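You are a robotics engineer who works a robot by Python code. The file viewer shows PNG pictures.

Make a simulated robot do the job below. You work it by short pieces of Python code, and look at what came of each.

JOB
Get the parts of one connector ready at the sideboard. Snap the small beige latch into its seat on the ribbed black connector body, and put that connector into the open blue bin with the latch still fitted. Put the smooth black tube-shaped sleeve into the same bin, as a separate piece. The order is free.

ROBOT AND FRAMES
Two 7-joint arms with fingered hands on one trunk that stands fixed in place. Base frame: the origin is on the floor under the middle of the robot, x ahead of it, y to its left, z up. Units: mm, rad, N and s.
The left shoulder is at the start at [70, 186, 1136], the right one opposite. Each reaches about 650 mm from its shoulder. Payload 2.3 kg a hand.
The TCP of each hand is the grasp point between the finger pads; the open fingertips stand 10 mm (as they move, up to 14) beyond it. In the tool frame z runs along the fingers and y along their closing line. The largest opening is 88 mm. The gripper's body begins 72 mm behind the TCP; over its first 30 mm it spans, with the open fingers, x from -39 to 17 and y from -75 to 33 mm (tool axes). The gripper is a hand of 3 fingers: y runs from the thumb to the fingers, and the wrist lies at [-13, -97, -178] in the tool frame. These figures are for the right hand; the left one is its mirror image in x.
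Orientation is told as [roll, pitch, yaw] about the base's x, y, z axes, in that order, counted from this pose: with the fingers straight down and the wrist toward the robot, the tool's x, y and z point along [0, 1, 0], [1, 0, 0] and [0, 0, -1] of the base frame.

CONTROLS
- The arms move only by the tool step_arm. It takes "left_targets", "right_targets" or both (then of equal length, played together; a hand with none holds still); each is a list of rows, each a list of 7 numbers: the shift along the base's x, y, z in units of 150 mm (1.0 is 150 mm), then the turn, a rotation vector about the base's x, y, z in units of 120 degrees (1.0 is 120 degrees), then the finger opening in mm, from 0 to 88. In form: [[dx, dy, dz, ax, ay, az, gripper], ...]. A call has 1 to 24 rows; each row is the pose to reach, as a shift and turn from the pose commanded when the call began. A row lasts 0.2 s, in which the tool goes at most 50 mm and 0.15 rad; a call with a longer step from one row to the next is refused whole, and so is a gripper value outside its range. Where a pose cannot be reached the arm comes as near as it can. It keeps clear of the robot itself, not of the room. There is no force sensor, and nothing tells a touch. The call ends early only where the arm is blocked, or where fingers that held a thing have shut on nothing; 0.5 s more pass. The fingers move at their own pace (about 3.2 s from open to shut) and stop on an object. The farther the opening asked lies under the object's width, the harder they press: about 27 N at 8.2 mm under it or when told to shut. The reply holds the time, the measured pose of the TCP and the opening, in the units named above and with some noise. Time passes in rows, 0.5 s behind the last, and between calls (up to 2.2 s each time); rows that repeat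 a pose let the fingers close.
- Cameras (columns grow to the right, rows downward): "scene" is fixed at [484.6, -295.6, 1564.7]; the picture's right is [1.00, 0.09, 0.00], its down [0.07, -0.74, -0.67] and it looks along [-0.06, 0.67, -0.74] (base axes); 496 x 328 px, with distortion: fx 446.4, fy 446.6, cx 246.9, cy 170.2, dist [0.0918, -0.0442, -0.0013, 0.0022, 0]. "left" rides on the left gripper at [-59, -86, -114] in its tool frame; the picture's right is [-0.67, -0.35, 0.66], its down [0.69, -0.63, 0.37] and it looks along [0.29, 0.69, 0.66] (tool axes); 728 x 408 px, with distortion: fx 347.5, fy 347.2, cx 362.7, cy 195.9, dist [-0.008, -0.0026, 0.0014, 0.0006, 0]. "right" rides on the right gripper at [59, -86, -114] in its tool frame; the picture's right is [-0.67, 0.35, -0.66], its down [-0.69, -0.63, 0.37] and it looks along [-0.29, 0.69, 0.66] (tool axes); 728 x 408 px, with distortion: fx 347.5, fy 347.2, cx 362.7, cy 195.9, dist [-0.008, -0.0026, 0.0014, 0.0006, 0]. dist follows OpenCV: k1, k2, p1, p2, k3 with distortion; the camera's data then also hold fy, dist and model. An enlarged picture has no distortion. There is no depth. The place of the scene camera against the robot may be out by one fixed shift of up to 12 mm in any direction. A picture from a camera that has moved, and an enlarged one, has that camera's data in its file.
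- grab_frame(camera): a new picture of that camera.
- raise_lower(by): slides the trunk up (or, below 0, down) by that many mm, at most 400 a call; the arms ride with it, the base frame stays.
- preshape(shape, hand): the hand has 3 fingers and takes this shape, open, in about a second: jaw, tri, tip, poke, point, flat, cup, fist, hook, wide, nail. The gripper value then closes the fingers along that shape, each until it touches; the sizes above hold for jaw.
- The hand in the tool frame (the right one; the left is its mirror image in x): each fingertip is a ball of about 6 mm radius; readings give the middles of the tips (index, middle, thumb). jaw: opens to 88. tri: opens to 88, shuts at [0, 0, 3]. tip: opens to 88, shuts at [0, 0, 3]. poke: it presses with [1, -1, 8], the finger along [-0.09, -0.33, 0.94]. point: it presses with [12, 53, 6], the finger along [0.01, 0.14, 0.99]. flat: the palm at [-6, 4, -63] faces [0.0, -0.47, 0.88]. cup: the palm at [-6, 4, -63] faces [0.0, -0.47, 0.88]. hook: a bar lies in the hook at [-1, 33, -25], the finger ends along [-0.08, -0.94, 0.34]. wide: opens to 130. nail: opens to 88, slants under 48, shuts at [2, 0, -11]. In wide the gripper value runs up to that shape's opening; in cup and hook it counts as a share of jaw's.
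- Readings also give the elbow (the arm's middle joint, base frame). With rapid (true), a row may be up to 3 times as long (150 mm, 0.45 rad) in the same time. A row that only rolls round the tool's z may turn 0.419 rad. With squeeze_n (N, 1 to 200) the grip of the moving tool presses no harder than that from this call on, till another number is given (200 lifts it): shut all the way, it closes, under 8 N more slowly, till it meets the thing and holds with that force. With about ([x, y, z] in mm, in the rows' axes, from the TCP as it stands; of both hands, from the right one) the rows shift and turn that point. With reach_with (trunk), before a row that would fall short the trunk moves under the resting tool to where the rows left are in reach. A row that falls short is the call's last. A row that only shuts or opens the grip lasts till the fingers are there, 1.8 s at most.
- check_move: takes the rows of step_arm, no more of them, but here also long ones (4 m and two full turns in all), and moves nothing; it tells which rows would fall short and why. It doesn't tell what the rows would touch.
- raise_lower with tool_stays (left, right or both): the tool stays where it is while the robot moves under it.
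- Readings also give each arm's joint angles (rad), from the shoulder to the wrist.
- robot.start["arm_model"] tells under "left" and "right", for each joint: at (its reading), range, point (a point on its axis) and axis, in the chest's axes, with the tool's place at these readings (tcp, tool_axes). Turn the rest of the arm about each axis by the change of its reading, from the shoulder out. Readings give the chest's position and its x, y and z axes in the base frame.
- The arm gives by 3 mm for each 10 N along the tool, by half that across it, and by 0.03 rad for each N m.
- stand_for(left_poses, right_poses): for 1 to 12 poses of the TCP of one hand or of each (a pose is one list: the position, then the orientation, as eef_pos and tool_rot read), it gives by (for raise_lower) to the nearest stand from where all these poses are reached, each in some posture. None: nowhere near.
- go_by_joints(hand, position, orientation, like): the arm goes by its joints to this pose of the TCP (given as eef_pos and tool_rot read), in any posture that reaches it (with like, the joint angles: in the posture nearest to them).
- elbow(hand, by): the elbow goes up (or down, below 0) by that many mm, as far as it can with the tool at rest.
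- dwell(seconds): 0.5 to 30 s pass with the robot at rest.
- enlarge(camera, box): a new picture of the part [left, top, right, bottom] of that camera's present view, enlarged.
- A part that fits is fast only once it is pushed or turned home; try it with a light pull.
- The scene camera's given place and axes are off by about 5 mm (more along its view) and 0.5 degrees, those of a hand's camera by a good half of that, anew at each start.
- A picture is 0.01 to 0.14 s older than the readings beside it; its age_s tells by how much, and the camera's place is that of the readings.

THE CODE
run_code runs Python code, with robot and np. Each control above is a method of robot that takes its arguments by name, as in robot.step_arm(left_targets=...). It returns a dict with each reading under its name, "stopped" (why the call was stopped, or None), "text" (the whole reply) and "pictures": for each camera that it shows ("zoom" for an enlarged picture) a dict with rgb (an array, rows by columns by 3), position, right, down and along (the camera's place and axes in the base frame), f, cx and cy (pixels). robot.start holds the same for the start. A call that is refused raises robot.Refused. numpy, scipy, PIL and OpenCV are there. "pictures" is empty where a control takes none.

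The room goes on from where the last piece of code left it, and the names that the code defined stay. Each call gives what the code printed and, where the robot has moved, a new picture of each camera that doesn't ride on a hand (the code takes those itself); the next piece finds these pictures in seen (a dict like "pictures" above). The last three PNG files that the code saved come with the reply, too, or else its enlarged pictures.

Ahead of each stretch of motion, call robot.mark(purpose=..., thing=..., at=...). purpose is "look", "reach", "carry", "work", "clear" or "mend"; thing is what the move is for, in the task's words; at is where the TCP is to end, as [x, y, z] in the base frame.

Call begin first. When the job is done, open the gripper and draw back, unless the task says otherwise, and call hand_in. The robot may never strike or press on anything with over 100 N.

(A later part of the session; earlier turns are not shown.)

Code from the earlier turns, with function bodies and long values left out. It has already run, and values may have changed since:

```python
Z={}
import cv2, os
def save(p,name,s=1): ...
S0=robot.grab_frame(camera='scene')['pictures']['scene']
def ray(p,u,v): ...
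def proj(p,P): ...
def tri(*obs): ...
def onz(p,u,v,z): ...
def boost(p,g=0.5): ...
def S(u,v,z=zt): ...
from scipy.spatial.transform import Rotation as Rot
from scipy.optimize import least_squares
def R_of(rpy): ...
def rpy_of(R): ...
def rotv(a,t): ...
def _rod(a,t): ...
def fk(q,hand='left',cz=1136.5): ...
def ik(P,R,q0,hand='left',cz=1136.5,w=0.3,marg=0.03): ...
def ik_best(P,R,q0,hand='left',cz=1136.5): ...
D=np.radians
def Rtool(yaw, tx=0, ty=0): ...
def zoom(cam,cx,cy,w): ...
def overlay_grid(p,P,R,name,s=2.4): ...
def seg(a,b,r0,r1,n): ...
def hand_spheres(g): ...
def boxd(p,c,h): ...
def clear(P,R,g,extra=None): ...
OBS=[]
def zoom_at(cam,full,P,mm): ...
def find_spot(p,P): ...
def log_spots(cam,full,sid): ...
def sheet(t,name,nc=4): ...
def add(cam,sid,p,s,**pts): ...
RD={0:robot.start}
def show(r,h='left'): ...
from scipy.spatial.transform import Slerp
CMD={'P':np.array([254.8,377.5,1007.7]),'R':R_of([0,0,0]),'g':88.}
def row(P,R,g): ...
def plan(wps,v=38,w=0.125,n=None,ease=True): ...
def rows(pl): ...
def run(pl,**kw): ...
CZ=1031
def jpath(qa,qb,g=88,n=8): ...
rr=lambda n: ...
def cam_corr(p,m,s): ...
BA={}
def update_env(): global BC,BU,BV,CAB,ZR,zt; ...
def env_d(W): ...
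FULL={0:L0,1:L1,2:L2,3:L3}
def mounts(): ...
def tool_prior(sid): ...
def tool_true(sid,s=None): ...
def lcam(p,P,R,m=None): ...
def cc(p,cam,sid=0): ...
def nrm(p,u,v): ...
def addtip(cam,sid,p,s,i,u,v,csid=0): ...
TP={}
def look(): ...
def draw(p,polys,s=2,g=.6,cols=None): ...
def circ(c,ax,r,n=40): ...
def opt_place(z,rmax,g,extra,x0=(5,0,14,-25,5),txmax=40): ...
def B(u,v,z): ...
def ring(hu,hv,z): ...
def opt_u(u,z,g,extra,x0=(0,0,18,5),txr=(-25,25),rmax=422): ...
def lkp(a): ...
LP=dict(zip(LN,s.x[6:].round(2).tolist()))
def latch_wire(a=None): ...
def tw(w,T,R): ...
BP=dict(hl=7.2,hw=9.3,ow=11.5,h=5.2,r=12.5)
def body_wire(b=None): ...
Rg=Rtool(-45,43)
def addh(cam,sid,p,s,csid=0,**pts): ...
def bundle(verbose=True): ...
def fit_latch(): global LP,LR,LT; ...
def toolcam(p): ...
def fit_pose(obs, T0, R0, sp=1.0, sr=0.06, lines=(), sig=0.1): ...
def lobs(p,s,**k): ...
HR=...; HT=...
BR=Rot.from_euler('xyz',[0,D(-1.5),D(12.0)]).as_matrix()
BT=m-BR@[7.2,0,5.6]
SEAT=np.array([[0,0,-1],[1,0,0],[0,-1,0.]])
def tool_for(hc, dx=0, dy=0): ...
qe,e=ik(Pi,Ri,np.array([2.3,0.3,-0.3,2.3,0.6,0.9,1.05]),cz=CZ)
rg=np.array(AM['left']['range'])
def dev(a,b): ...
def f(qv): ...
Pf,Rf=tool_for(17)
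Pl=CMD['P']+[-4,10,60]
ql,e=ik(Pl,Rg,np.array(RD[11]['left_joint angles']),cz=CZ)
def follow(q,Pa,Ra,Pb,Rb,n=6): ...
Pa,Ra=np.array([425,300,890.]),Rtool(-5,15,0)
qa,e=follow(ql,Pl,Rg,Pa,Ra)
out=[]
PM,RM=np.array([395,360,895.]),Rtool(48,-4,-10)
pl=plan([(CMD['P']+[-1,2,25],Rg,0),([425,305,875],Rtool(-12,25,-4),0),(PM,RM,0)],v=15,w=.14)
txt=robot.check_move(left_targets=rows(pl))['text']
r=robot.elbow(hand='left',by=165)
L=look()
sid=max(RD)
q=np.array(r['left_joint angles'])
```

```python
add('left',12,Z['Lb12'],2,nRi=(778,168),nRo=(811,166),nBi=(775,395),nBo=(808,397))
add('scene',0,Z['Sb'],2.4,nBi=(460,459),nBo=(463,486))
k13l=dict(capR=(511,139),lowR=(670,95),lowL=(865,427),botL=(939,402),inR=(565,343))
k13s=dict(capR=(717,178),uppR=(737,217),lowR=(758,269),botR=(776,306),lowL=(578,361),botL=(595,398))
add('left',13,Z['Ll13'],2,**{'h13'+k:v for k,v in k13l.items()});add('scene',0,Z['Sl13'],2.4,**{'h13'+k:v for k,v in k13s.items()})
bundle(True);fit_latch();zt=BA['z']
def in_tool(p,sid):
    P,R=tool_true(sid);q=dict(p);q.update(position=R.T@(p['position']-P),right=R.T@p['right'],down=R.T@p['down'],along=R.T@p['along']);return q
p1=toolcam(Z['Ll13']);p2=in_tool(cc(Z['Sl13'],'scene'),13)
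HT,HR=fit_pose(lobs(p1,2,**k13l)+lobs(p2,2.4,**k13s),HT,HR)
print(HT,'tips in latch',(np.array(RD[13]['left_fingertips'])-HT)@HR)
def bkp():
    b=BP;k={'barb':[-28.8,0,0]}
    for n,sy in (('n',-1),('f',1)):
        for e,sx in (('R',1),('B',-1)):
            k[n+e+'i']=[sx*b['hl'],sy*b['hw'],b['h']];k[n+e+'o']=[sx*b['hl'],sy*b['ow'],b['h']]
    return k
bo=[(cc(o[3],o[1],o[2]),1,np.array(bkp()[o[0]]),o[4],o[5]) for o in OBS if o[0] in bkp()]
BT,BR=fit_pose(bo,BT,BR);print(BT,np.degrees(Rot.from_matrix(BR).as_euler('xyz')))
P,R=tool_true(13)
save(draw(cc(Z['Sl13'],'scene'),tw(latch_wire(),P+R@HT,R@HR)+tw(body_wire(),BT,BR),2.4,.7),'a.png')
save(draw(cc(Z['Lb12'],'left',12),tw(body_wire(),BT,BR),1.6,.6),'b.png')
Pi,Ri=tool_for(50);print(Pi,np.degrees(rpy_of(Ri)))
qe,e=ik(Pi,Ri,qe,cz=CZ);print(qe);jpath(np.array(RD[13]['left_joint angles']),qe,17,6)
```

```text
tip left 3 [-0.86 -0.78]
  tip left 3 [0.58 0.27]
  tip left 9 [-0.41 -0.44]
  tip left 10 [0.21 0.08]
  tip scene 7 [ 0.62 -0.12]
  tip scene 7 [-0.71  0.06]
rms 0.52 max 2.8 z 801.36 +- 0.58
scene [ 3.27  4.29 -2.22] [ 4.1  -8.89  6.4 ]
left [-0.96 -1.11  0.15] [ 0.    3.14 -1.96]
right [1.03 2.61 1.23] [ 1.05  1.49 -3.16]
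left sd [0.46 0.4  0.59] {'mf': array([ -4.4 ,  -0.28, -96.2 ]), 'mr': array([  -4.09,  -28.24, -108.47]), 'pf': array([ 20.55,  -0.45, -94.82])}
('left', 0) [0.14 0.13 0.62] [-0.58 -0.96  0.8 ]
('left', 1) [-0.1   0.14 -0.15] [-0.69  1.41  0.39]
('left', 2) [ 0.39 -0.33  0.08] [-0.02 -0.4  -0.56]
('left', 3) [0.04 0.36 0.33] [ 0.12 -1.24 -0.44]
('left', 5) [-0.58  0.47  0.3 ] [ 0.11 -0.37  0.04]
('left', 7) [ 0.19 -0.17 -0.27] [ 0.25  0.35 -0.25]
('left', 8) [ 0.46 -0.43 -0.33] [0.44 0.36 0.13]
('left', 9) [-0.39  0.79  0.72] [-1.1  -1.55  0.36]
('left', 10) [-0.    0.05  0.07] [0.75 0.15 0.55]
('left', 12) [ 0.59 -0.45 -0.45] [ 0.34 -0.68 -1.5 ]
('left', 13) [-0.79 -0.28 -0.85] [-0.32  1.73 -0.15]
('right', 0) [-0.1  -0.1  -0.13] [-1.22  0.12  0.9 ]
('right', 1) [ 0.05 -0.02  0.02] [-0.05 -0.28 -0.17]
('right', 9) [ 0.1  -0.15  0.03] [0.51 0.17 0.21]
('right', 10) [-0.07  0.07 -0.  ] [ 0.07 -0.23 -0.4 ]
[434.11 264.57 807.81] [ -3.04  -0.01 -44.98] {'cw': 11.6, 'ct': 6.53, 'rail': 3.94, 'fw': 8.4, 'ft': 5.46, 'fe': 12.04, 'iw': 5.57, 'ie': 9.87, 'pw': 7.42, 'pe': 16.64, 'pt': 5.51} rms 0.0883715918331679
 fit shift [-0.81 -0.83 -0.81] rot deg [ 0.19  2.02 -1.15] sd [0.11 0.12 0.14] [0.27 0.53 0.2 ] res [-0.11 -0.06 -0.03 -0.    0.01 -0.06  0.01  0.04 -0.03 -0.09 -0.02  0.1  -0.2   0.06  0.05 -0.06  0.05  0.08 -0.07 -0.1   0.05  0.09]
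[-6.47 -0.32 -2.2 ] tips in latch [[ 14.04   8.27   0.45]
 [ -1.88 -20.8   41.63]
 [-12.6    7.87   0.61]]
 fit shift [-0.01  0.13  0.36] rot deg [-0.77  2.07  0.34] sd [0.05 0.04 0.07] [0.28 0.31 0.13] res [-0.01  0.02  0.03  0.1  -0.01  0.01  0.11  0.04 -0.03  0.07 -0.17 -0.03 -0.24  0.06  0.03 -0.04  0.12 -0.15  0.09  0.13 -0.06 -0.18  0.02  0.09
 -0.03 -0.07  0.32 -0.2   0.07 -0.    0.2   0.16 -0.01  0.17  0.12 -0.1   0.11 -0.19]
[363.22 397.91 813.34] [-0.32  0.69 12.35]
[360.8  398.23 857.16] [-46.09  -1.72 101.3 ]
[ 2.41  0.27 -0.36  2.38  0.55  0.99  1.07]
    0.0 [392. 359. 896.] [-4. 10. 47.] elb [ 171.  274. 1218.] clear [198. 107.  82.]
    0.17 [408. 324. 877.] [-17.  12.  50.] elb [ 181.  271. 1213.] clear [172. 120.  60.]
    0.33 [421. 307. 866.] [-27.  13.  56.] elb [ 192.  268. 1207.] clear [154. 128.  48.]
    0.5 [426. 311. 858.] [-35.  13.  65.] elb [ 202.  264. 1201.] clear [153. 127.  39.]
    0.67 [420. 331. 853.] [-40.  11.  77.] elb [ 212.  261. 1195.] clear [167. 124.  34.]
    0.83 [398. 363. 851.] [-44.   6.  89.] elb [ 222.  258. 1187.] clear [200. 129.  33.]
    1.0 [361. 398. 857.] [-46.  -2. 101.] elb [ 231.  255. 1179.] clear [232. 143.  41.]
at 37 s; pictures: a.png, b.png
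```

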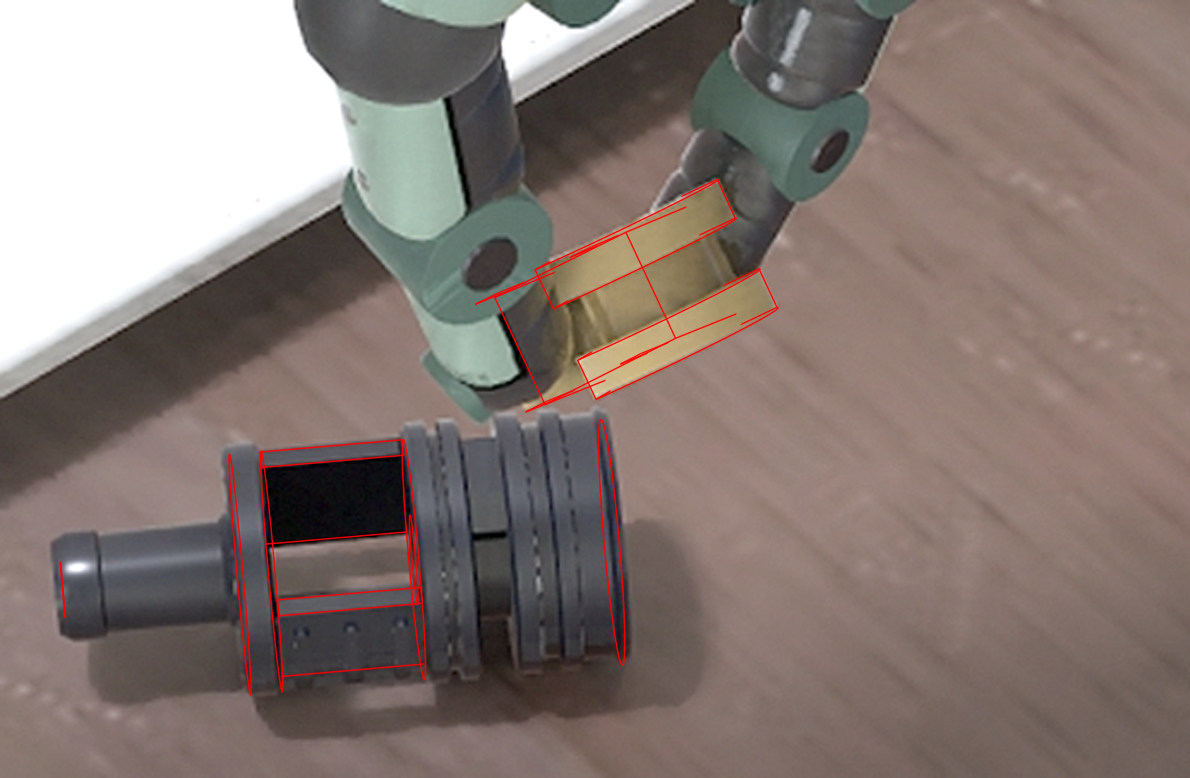

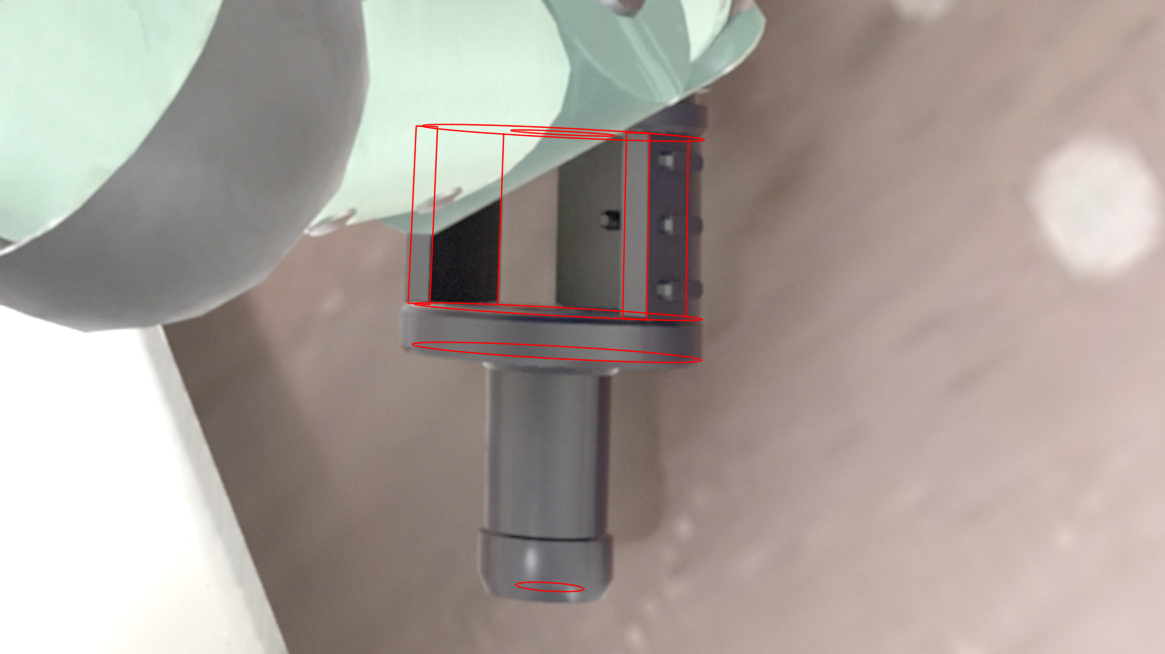

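```python
BR=Rot.from_euler('xyz',[D(-.3),D(0),D(12.2)]).as_matrix()
Pi,Ri=tool_for(54);qe,e=ik(Pi,Ri,qe,cz=CZ)
robot.mark(purpose='carry',thing='small beige latch',at=tool_for(19)[0].round(1).tolist())
r=robot.go_by_joints(hand='left',position=Pi.tolist(),orientation=rpy_of(Ri).tolist(),like=qe.tolist());RD[max(RD)+1]=r;show(r);CMD.update(P=Pi,R=Ri)
L=look();sid=max(RD);t=log_spots('left',L,sid);print(sid,Pi)
Z['Ll14']=zoom('left',385,275,200)
Z['Sl14']=zoom_at('scene',cc(S0,'scene'),BT+[0,0,30],130)
save(boost(Z['Ll14'],.7),'a.png',2);save(boost(Z['Sl14'],.7),'b.png',2.4);save(boost(L,.7),'c.png',1.7)
```

```text
t 39.0 stopped None pos [360.1, 398.3, 861.0] rot [-0.817, -0.026, 1.77] gap 15.7 
 tips [[0.4, 13.4, 3.3], [6.8, -2.2, -46.8], [0.3, -12.9, 2.1]] q [2.44, 0.279, -0.36, 2.417, 0.538, 1.019, 1.08] elbow [222.0, 256.9, 1182.0] chest [3.9, 3.1, 1032.2]
left B [389.45 372.8  801.36]
14 [360.28 398.14 861.13]
at 39 s; pictures: scene, a.png, b.png, c.png
```

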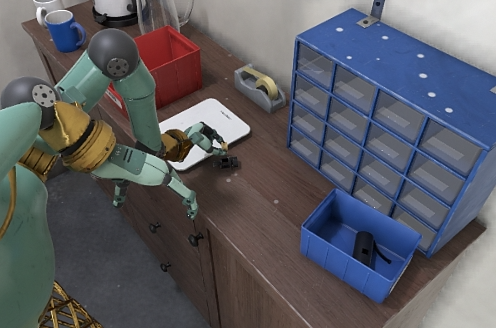

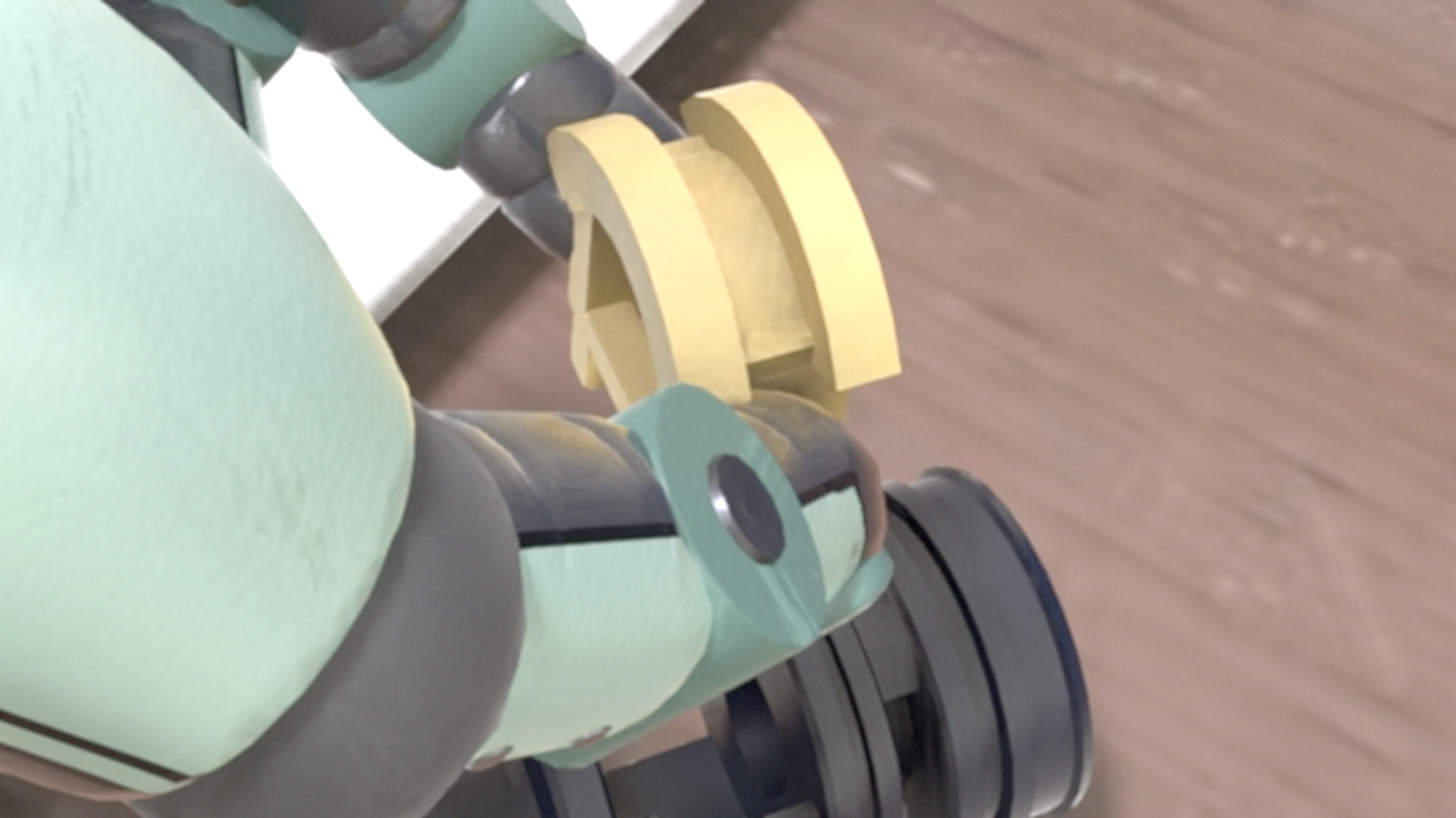

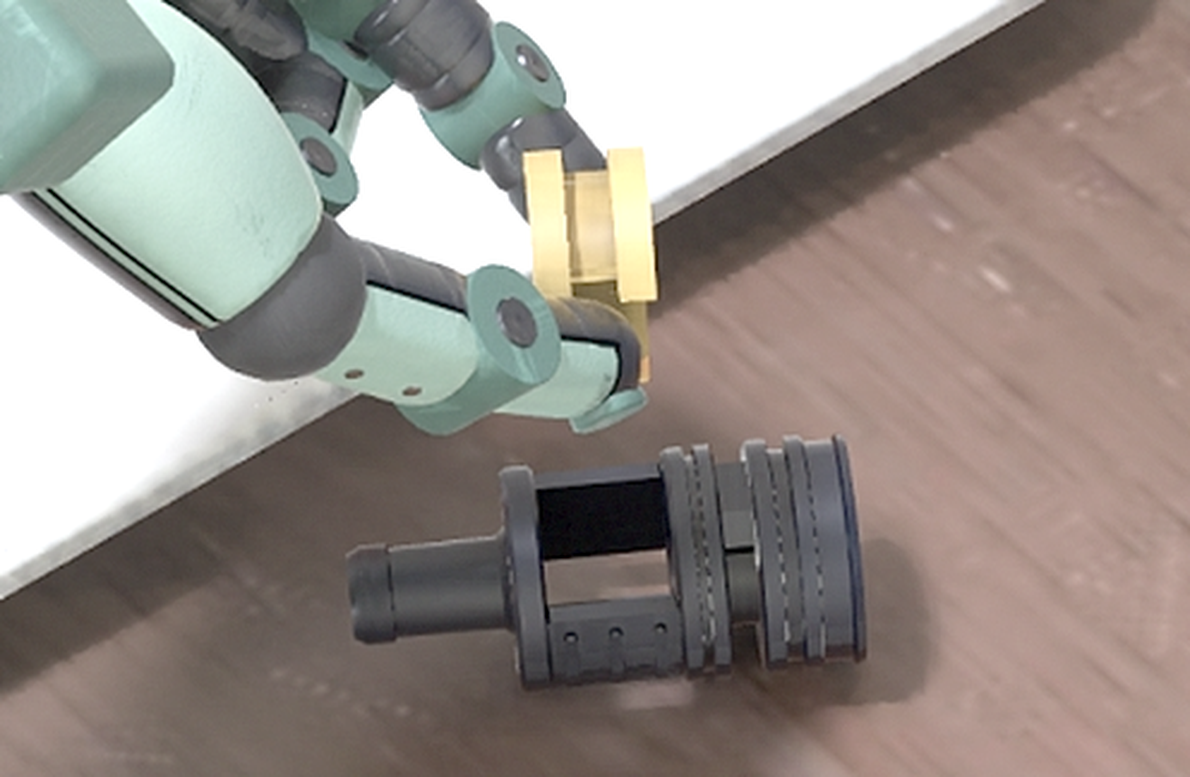

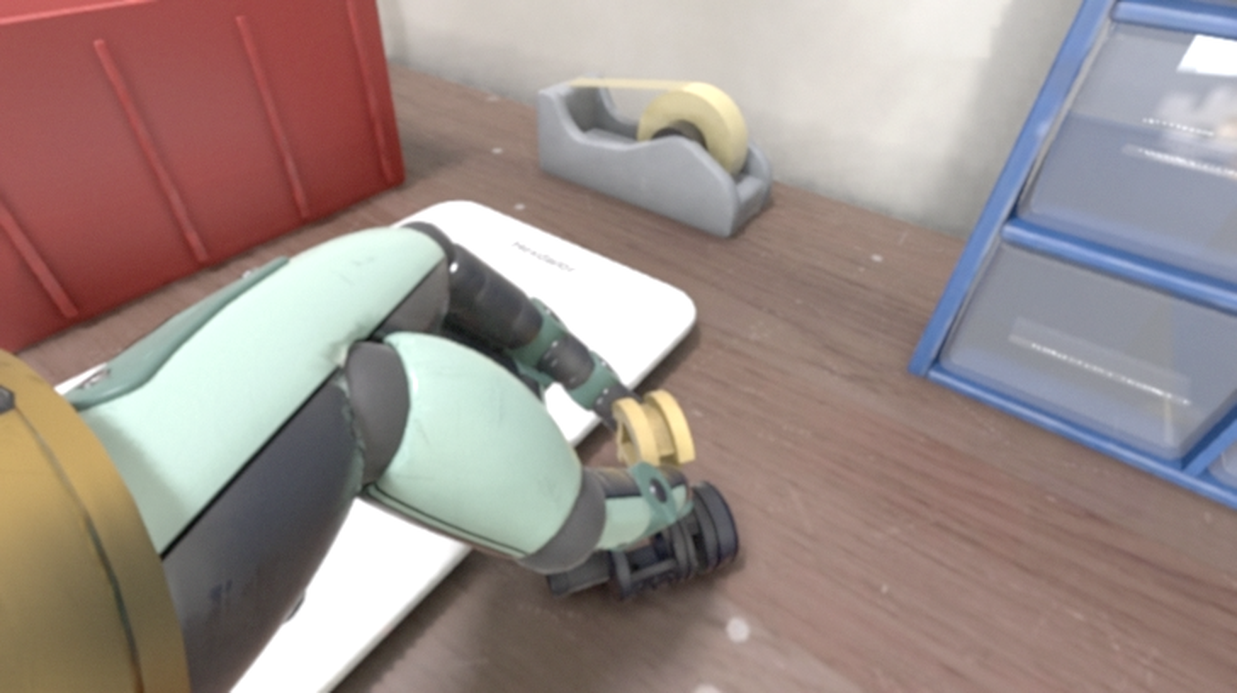

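```python
def ortho(p,c,half,res=.4):
    g=np.arange(-half,half+1e-6,res);xx,yy=np.meshgrid(c[0]+g,c[1]+g)
    W=np.c_[xx.ravel(),yy.ravel(),np.full(xx.size,zt)]
    uv=proj(p,W).astype(np.float32).reshape(*xx.shape,2)
    ok=(uv[...,0]>0)&(uv[...,0]<p['rgb'].shape[1]-1)&(uv[...,1]>0)&(uv[...,1]<p['rgb'].shape[0]-1)&(((W-p['position'])@p['along'])>20).reshape(xx.shape)
    return cv2.remap(p['rgb'],uv[...,0],uv[...,1],cv2.INTER_CUBIC),ok
def wood(im):
    a=cv2.GaussianBlur(im.astype(np.float32),(0,0),1.5)+1
    return (a[...,0]>a[...,1]*1.0)&(a[...,0]>a[...,2]*1.0)&(a[...,0]<190)&(a[...,0]>35)&(a[...,1]<a[...,2]*1.35)
def hp(im):
    g=np.log(im.astype(np.float32).mean(2)+5);return cv2.GaussianBlur(g,(0,0),1.3)-cv2.GaussianBlur(g,(0,0),7)
TF={}
sc=cc(S0,'scene')
for cx_,cy_ in [(x,y) for x in (330,400,470,540) for y in (270,340,410,480,550,620) if 600<x+y<1050]:
    z=zoom_at('scene',sc,[cx_,cy_,zt],165);p=cc(z,'scene');im,ok=ortho(p,[cx_,cy_],48)
    m=cv2.erode((wood(im)&ok).astype(np.uint8),np.ones((55,55),np.uint8),borderValue=0);m[:33]=m[-33:]=0;m[:,:33]=m[:,-33:]=0
    h=hp(im);e=cv2.cornerMinEigenVal(h,21)*m
    for k in range(3):
        j,i=np.unravel_index(e.argmax(),e.shape)
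        if e[j,i]<=0: break
        c=np.array([cx_-48+.4*i,cy_-48+.4*j,zt]);TF['T_%d'%len(TF)]=(z,proj(p,c)[0],e[j,i]);cv2.circle(e,(int(i),int(j)),55,0,-1)
print(len(TF))
def match(sid,live):
    out=[];full=cc(FULL[sid],'left',sid)
    for k,(z,uv,e) in TF.items():
        p=cc(z,'scene');c=onz(p,*uv,zt)
        im,ok=ortho(full,c,13.2)
        if not ok.all() or wood(im).mean()<.97: continue
        q=zoom_at('left',full,c,110) if live else FULL[sid];qc=cc(q,'left',sid)
        im,ok=ortho(qc,c,13.2);tm,_=ortho(p,c,13.2)
        cs=cv2.matchTemplate(hp(im),hp(tm)[11:-11,11:-11],cv2.TM_CCOEFF_NORMED);j,i=np.unravel_index(cs.argmax(),cs.shape)
        if cs[j,i]<.6 or min(i,j)<1 or max(i,j)>21: continue
        w=cs[j-1:j+2,i-1:i+2];g=np.array([w[1,2]-w[1,0],w[2,1]-w[0,1]])/2;xy=(w[2,2]+w[0,0]-w[0,2]-w[2,0])/4
        H=np.array([[w[1,2]+w[1,0]-2*w[1,1],xy],[xy,w[2,1]+w[0,1]-2*w[1,1]]]);lam=np.linalg.eigvalsh(-H)[0]
        if lam<.018: continue
        d=(np.array([i,j])-11-np.linalg.solve(H,g))*.4
        out.append((k,q,proj(qc,c+[*d,0])[0],c,d,cs[j,i],lam))
    return out
MT={s:match(s,s==14) for s in (2,12,13,14)}
for s in MT:
    print(s,len(MT[s]))
    for m in MT[s][:(30 if s==14 else 8)]: print('  ',m[0],m[3][:2].round(),m[4],round(float(m[5]),2),round(float(m[6]),3))
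Z['Lb14']=zoom_at('left',cc(FULL[14],'left',14),BT,90);save(draw(cc(Z['Lb14'],'left',14),tw(body_wire(),BT,BR),2,.5),'a.png')
Z['Sl14b']=zoom_at('scene',sc,BT+[0,0,48],65);save(Z['Sl14b'],'b.png',2.4)
```

```text
52
2 19
   T_14 [430. 347.] [0.14 0.26] 0.96 0.037
   T_16 [435. 445.] [0.64 0.57] 0.91 0.033
   T_17 [424. 417.] [0.48 0.44] 0.95 0.033
   T_20 [435. 449.] [0.62 0.64] 0.89 0.029
   T_21 [435. 549.] [0.92 1.27] 0.83 0.02
   T_27 [484. 302.] [ 0.35 -0.02] 0.99 0.039
   T_30 [487. 306.] [ 0.26 -0.14] 0.99 0.039
   T_31 [504. 352.] [0.44 0.04] 0.96 0.058
12 23
   T_11 [401. 262.] [-0.18  0.23] 0.76 0.026
   T_12 [387. 375.] [0.35 0.6 ] 0.97 0.043
   T_13 [374. 355.] [0.31 0.62] 0.98 0.038
   T_14 [430. 347.] [0.36 0.4 ] 0.96 0.037
   T_15 [389. 375.] [0.47 0.48] 0.98 0.044
   T_27 [484. 302.] [0.49 0.04] 0.99 0.037
   T_28 [487. 280.] [ 0.37 -0.1 ] 0.97 0.068
   T_29 [505. 294.] [ 0.5  -0.09] 0.97 0.037
13 22
   T_11 [401. 262.] [ 0.05 -0.01] 0.76 0.028
   T_12 [387. 375.] [0.34 0.17] 0.95 0.041
   T_13 [374. 355.] [0.29 0.24] 0.99 0.038
   T_14 [430. 347.] [0.33 0.14] 0.95 0.033
   T_15 [389. 375.] [0.46 0.07] 0.97 0.043
   T_27 [484. 302.] [ 0.51 -0.04] 0.99 0.037
   T_28 [487. 280.] [ 0.46 -0.14] 0.97 0.066
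   T_29 [505. 294.] [ 0.51 -0.07] 0.96 0.037
14 22
   T_6 [336. 645.] [-0.32 -0.88] 0.98 0.052
   T_8 [365. 646.] [-0.36 -0.98] 0.98 0.022
   T_12 [387. 375.] [-0.59 -0.57] 0.99 0.047
   T_15 [389. 375.] [-0.45 -0.7 ] 0.99 0.049
   T_16 [435. 445.] [-0.61 -0.82] 0.98 0.063
   T_17 [424. 417.] [-0.59 -0.79] 0.98 0.043
   T_20 [435. 449.] [-0.67 -0.85] 0.99 0.065
   T_21 [435. 549.] [-0.54 -0.85] 0.98 0.061
   T_23 [411. 576.] [-0.55 -0.89] 0.98 0.027
   T_24 [374. 653.] [-0.49 -0.97] 0.94 0.06
   T_26 [435. 586.] [-0.75 -1.07] 0.97 0.073
   T_33 [438. 378.] [-0.75 -0.52] 0.99 0.072
   T_34 [437. 445.] [-0.66 -0.76] 0.98 0.066
   T_35 [472. 403.] [-0.85 -0.64] 0.99 0.019
   T_36 [442. 507.] [-0.64 -0.94] 0.98 0.084
   T_37 [468. 476.] [-0.74 -0.88] 0.99 0.044
   T_38 [436. 449.] [-0.65 -0.86] 0.99 0.066
   T_39 [443. 584.] [-0.72 -1.02] 0.94 0.088
   T_40 [468. 574.] [-0.78 -1.01] 0.98 0.057
   T_41 [456. 524.] [-0.76 -1.11] 0.99 0.066
   T_48 [518. 434.] [-1.16 -0.85] 0.99 0.113
   T_49 [520. 405.] [-1.23 -0.8 ] 0.99 0.045
at 39 s; pictures: a.png, b.png
```

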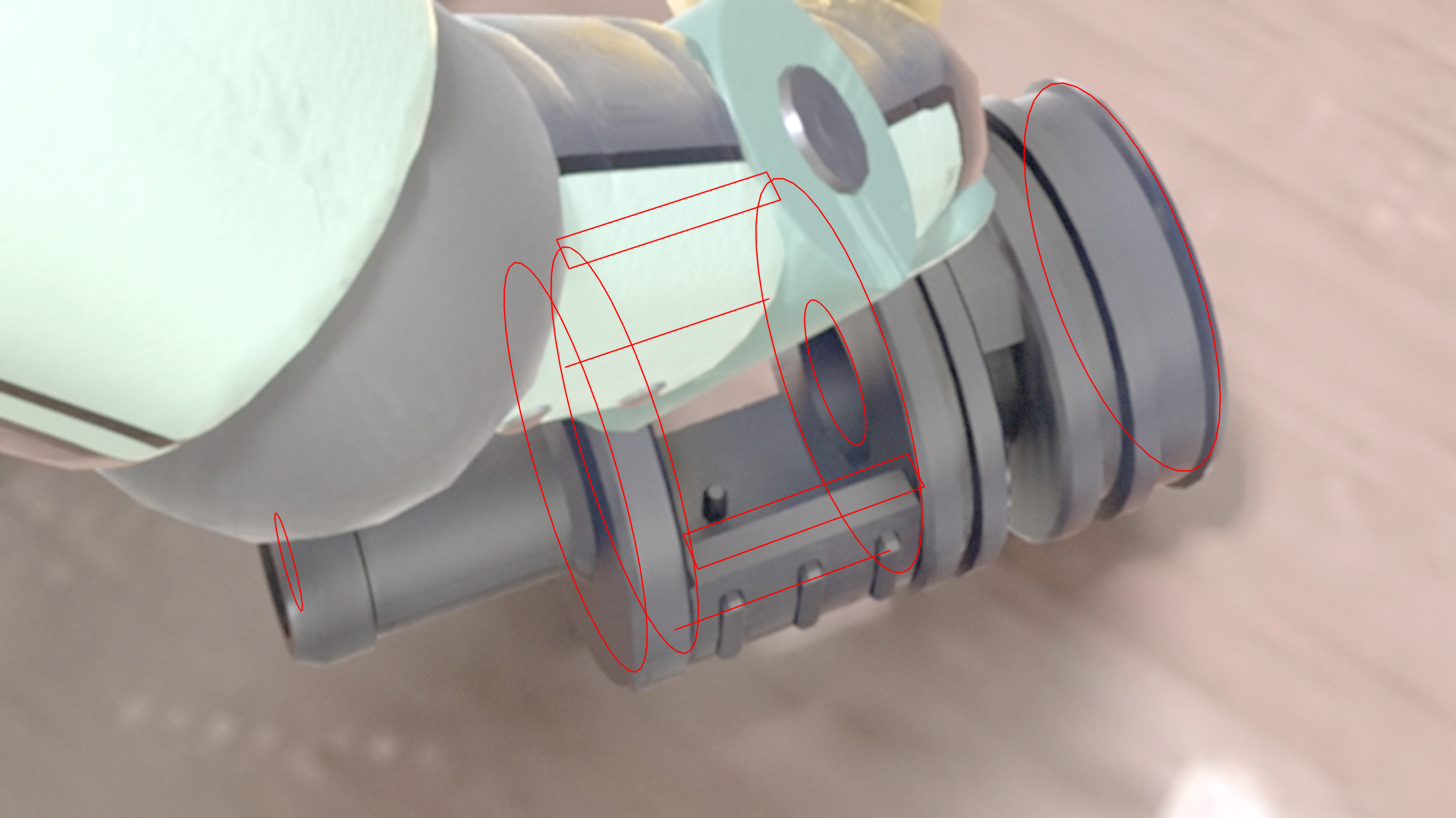

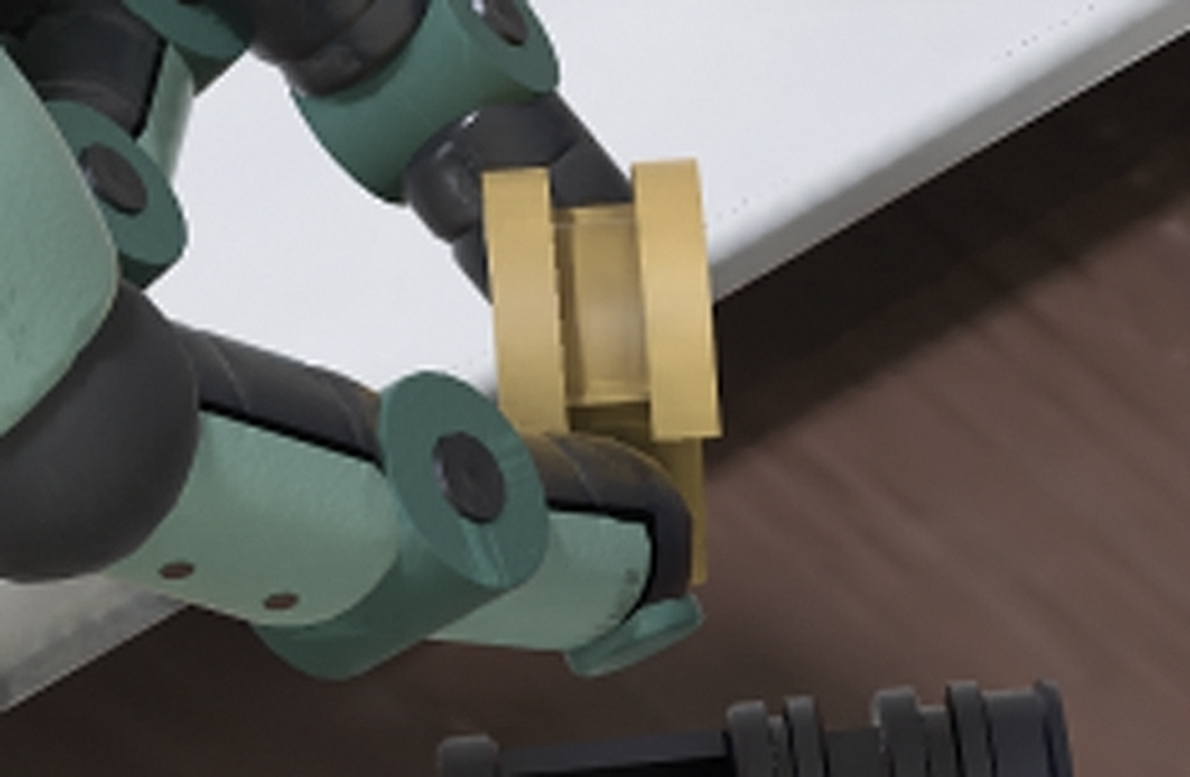

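```python
keep=[]
for k in sorted({m[0] for s in MT for m in MT[s] if m[5]>.88},key=lambda k:-sum(m[0]==k for s in MT for m in MT[s])):
    c=onz(cc(TF[k][0],'scene'),*TF[k][1],zt)
    if all(np.linalg.norm(c-c2)>28 for _,c2 in keep): keep.append((k,c))
print(len(keep))
for k,c in keep:
    OBS.append((k,'scene',0,TF[k][0],*TF[k][1]));BA['X'][k]=c
    for s in MT:
        for m in MT[s]:
            if m[0]==k and m[5]>.88:
                q={a:b for a,b in m[1].items() if a not in('dist','fy')};n=nrm(m[1],*m[2])
                OBS.append((k,'left',s,q,q['cx']+q['f']*n[0],q['cy']+q['f']*n[1]))
add('left',14,Z['Lb14'],2,nRi=(902,470),nRo=(917,504))
import time;t0=time.time();bundle(True);fit_latch();zt=BA['z'];print(time.time()-t0)
bo=[(cc(o[3],o[1],o[2]),1,np.array(bkp()[o[0]]),o[4],o[5]) for o in OBS if o[0] in bkp()]
BT,BR=fit_pose(bo,BT,BR);print(BT,np.degrees(Rot.from_matrix(BR).as_euler('xyz')))
HT,HR=fit_pose(lobs(toolcam(Z['Ll13']),2,**k13l)+lobs(in_tool(cc(Z['Sl13'],'scene'),13),2.4,**k13s),HT,HR)
print(HT,'tips in latch',(np.array(RD[14]['left_fingertips'])-HT)@HR)
def rel(P,R):
    T=P+R@HT;Q=R@HR
    print('latch origin in body',BR.T@(T-BT),'frame end',BR.T@(T+Q@[0,12,0]-BT),'rot err deg',np.degrees(Rot.from_matrix(BR.T@Q@SEAT.T).as_rotvec()))
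P,R=tool_true(14);rel(P,R);print('true-cmd',P-CMD['P'],Rot.from_matrix(R@CMD['R'].T).as_rotvec()*1000)
save(draw(cc(Z['Sl14b'],'scene'),tw(latch_wire(),P+R@HT,R@HR)+tw(body_wire(),BT,BR),2.4,.9),'a.png')
save(draw(cc(Z['Ll14'],'left',14),tw(latch_wire(),P+R@HT,R@HR)+tw(body_wire(),BT,BR),2,.9),'b.png')
```

```text
21
  tip left 3 [-1.02 -0.7 ]
  tip left 3 [0.38 0.35]
  tip left 9 [-0.57 -0.33]
  tip left 10 [0.05 0.19]
  tip scene 7 [ 0.61 -0.13]
  tip scene 7 [-0.71  0.06]
rms 0.51 max 2.8 z 801.14 +- 0.51
scene [ 2.33  4.12 -3.06] [ 3.77 -7.81  6.62]
left [-1.1  -1.56  0.52] [-2.22  4.9  -2.34]
right [0.8  2.75 1.87] [ 1.85  1.27 -3.79]
left sd [0.39 0.34 0.52] {'mf': array([ -4.56,  -0.19, -96.41]), 'mr': array([  -4.26,  -28.17, -108.69]), 'pf': array([ 20.39,  -0.38, -95.02])}
('left', 0) [0.18 0.02 0.74] [-0.41 -2.42  1.16]
('left', 1) [-0.08  0.04 -0.03] [-0.65  0.21  0.58]
('left', 2) [ 0.37 -0.18 -0.12] [-0.52  0.56 -0.73]
('left', 3) [-0.02  0.15  0.14] [-0.27 -1.14 -0.51]
('left', 5) [-0.66  0.34  0.22] [ 0.17 -0.03 -0.12]
('left', 7) [ 0.2  -0.21 -0.3 ] [ 0.29  0.35 -0.24]
('left', 8) [ 0.48 -0.46 -0.35] [0.49 0.37 0.12]
('left', 9) [-0.35  0.82  0.67] [-1.29 -1.31  0.37]
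('left', 10) [ 0.06  0.14 -0.02] [0.74 0.26 0.55]
('left', 12) [ 0.53 -0.36 -0.71] [-0.51  0.34 -0.82]
('left', 13) [-0.98 -0.18 -0.9 ] [-0.23  1.7  -0.72]
('left', 14) [0.1  0.18 0.8 ] [ 0.12 -0.73 -0.1 ]
('right', 0) [-0.06 -0.07 -0.17] [-1.3   0.18  0.97]
('right', 1) [ 0.05 -0.02  0.02] [-0.02 -0.27 -0.14]
('right', 9) [ 0.09 -0.17  0.03] [0.52 0.04 0.31]
('right', 10) [-0.08  0.06  0.01] [ 0.11 -0.22 -0.35]
[434.17 264.51 807.56] [ -3.13   0.04 -44.91] {'cw': 11.59, 'ct': 6.52, 'rail': 3.94, 'fw': 8.4, 'ft': 5.46, 'fe': 12.05, 'iw': 5.57, 'ie': 9.87, 'pw': 7.42, 'pe': 16.65, 'pt': 5.51} rms 0.08723943152080009
3.740550994873047
 fit shift [-0.04 -0.15 -0.25] rot deg [-0.21  0.75  0.23] sd [0.05 0.04 0.07] [0.28 0.31 0.12] res [-0.04  0.01  0.    0.1  -0.03  0.01  0.08  0.04 -0.05  0.06 -0.22 -0.07 -0.29  0.03 -0.01 -0.07  0.08 -0.19  0.04  0.09 -0.26 -0.03 -0.14  0.22
 -0.18  0.06  0.2  -0.29 -0.05 -0.09  0.08  0.08 -0.13  0.09 -0.03  0.04 -0.03 -0.05  0.04  0.04  0.12 -0.04]
[363.17 397.75 813.09] [-0.35  0.78 12.43]
 fit shift [-0.13  0.21  0.19] rot deg [-0.04 -0.01  0.01] sd [0.11 0.12 0.14] [0.27 0.53 0.2 ] res [-0.1  -0.09 -0.04 -0.03  0.03 -0.06  0.02  0.04 -0.04 -0.13 -0.04  0.12 -0.22  0.08  0.02 -0.06  0.02  0.07 -0.07 -0.11  0.05  0.07]
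[-6.6  -0.11 -2.01] tips in latch [[ 13.83   8.25   0.68]
 [ -2.06 -20.84  41.86]
 [-12.47   8.28   1.96]]
latch origin in body [-0.22  0.71 54.88] frame end [-0.05  0.67 42.88] rot err deg [-0.16 -0.81 -0.02]
true-cmd [0.13 0.41 0.65] [-4.19 -1.3   3.39]
at 39 s; pictures: a.png, b.png
```

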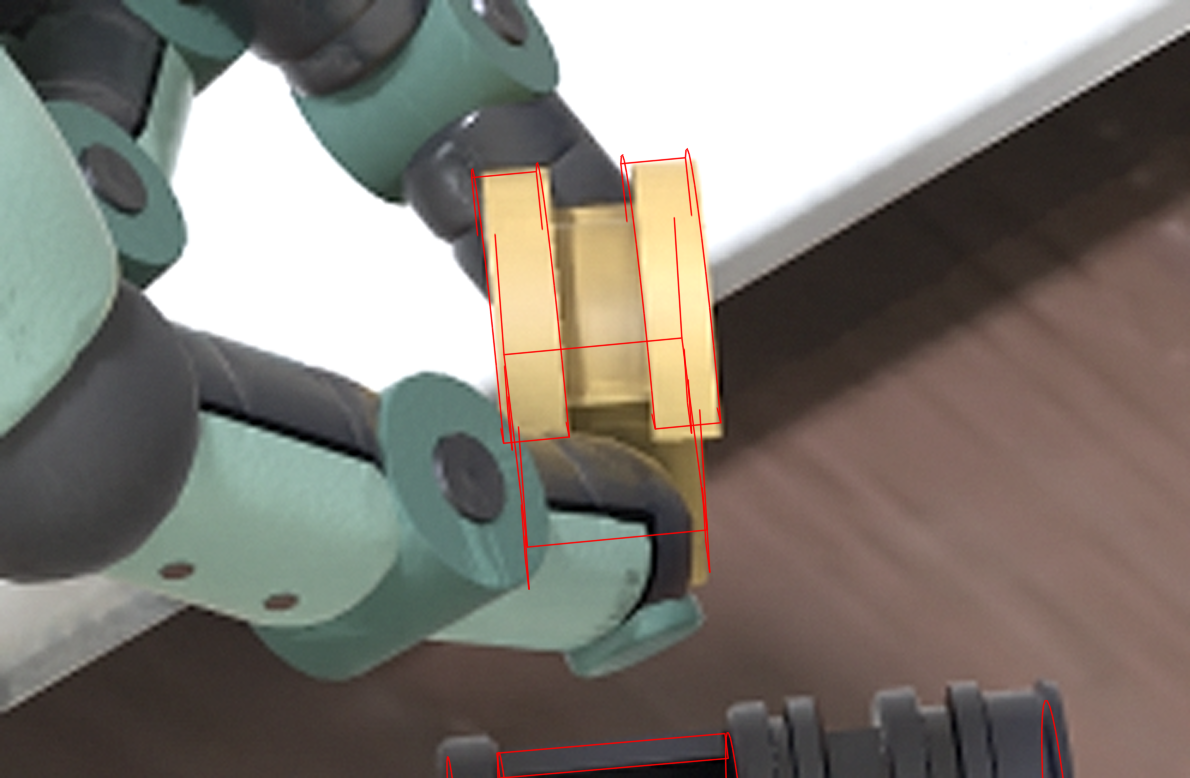

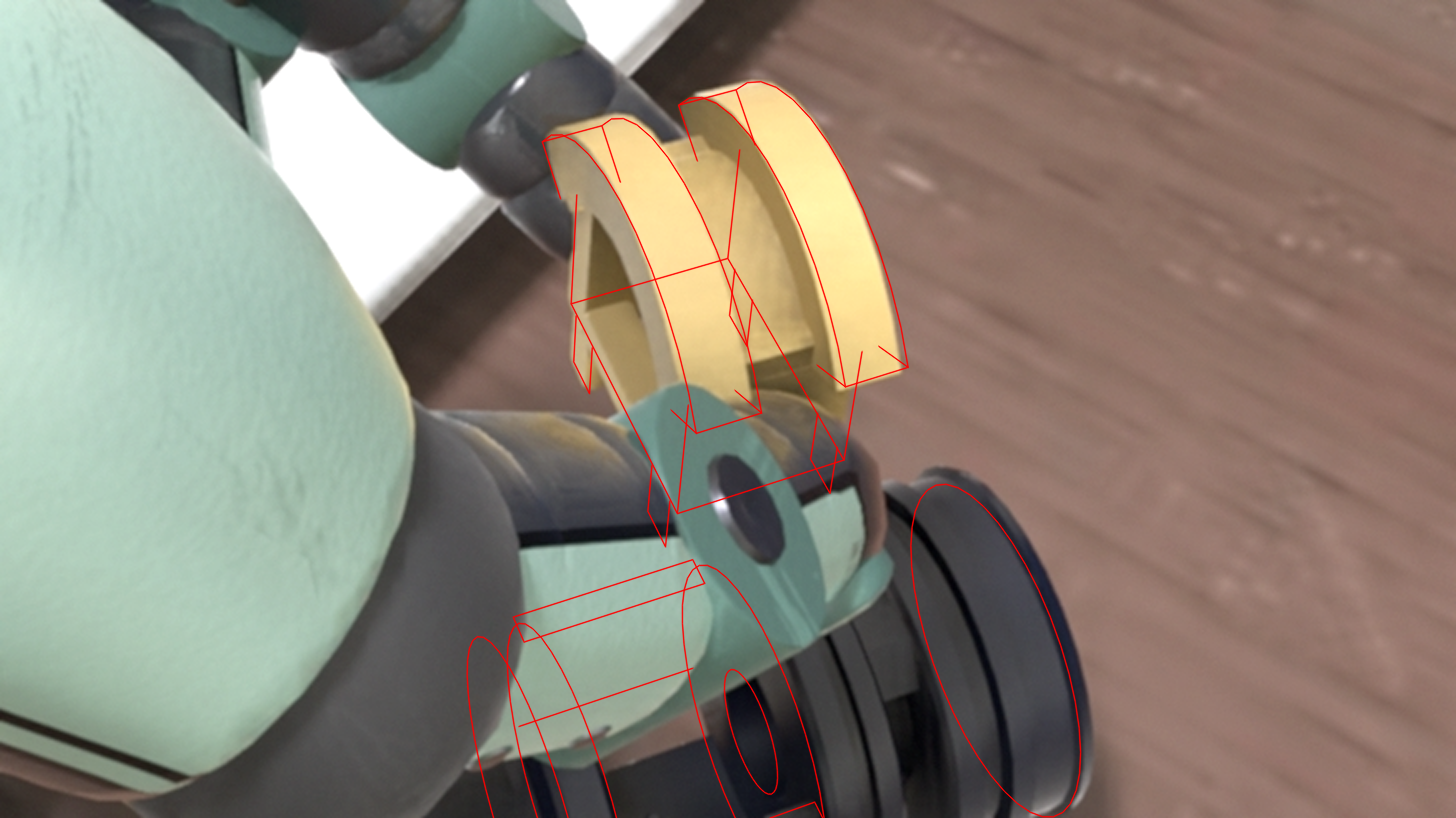

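```python
BR=Rot.from_euler('xyz',[D(-.35),D(0.2),D(12.3)]).as_matrix()
def arc(z):
    Rc=13.1;yc=np.sqrt(Rc**2-LP['cw']**2);t=np.linspace(-1,.6,15)*np.arcsin(LP['cw']/Rc)
    return np.c_[Rc*np.sin(t),yc-Rc*np.cos(t),np.full(15,z)]
p1=toolcam(Z['Ll14']);p2=in_tool(cc(Z['Sl14b'],'scene'),14);ct=LP['ct'];ri=ct-LP['rail']
ob=lobs(p1,2,capR=(547,139),lowR=(681,105),lowL=(837,392),botL=(902,372),inR=(587,312))+lobs(p2,2.4,lowL=(653,441),botL=(721,436),pebL=(707,583))
ln=[(p2,2.4,arc(ct),483,185),(p2,2.4,arc(ri),549,180),(p2,2.4,arc(-ri),633,175),(p2,2.4,arc(-ct),697,170),(p2,2.4,arc(ct),499,390)]
HT,HR=fit_pose(ob,HT,HR,sp=.35,lines=ln)
rel(*tool_true(14))
off=tool_true(14)[0]-CMD['P']
Pn,Rn=tool_for(31);print(Pn,np.degrees(rpy_of(Rn)))
robot.mark(purpose='carry',thing='small beige latch',at=tool_for(19)[0].round(1).tolist())
r=run(plan([(Pn-0.6*off,Rn,0)],n=5));L=look();sid=max(RD)
def locate(sid):
    m=[x for x in match(sid,True) if x[5]>.88];TP[sid]=tool_prior(sid);ss=np.r_[[.6]*3,[.002]*3]
    def f(x):
        P,R=tool_true(sid,x*ss);out=[x]
        for k,q,uv,c,*_ in m: out.append((onz(lcam(q,P,R),*uv,zt)-c)[:2]/.1)
        return np.concatenate(out)
    s=least_squares(f,np.zeros(6),loss='soft_l1',f_scale=2);BA['S'][('left',sid)]=s.x*ss
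    P,R=tool_true(sid);print('located with',len(m),'rms',(s.fun[6:].std()*.1).round(3),'true',P,'true-cmd',P-CMD['P'],Rot.from_matrix(R@CMD['R'].T).as_rotvec()*1000)
    return P,R
P,R=locate(sid);rel(P,R)
Z['Ll15']=zoom('left',385,275,200);Z['Sl15']=zoom_at('scene',cc(S0,'scene'),BT+[0,0,18],80)
save(draw(cc(Z['Sl15'],'scene'),tw(latch_wire(),P+R@HT,R@HR)+tw(body_wire(),BT,BR),2.4,.8),'a.png')
save(draw(cc(Z['Ll15'],'left',sid),tw(latch_wire(),P+R@HT,R@HR)+tw(body_wire(),BT,BR),2,None),'b.png');save(Z['Ll15'],'c.png',2)
```

```text
fit shift [0.55 0.45 0.84] rot deg [0.5  0.86 1.59] sd [0.08 0.1  0.11] [0.27 0.27 0.2 ] res [-0.07  0.04  0.08  0.15  0.1   0.12 -0.02  0.27  0.01  0.01  0.08 -0.21 -0.06 -0.17 -0.06 -0.26  0.02  0.06 -0.03 -0.1   0.02]
latch origin in body [ 0.58  1.18 53.92] frame end [ 0.44  1.33 41.92] rot err deg [ 0.67  0.66 -1.3 ]
[360.15 397.   838.84] [-47.47  -0.84 102.7 ]
t 40.4 stopped None pos [360.4, 396.5, 837.5] rot [-0.829, -0.016, 1.793] gap 15.7 
 tips [[0.4, 13.4, 3.3], [6.8, -2.2, -46.8], [0.3, -12.9, 2.1]] q [2.311, 0.319, -0.302, 2.375, 0.546, 1.101, 1.14] elbow [243.9, 262.5, 1158.5] chest [4.3, 3.1, 1032.2]
 sid 15 cmd [360.07 396.75 838.45] err [ 0.33 -0.25 -0.95] [0.0015, -0.0003, 0.0006]
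located with 23 rms 0.067 true [360.42 397.48 837.96] true-cmd [ 0.35  0.74 -0.49] [ 4.22 -0.49  0.51]
latch origin in body [ 0.36  0.41 30.13] frame end [ 0.38  0.45 18.13] rot err deg [ 0.23 -0.08  0.03]
at 40 s; pictures: scene, a.png, b.png, c.png
```

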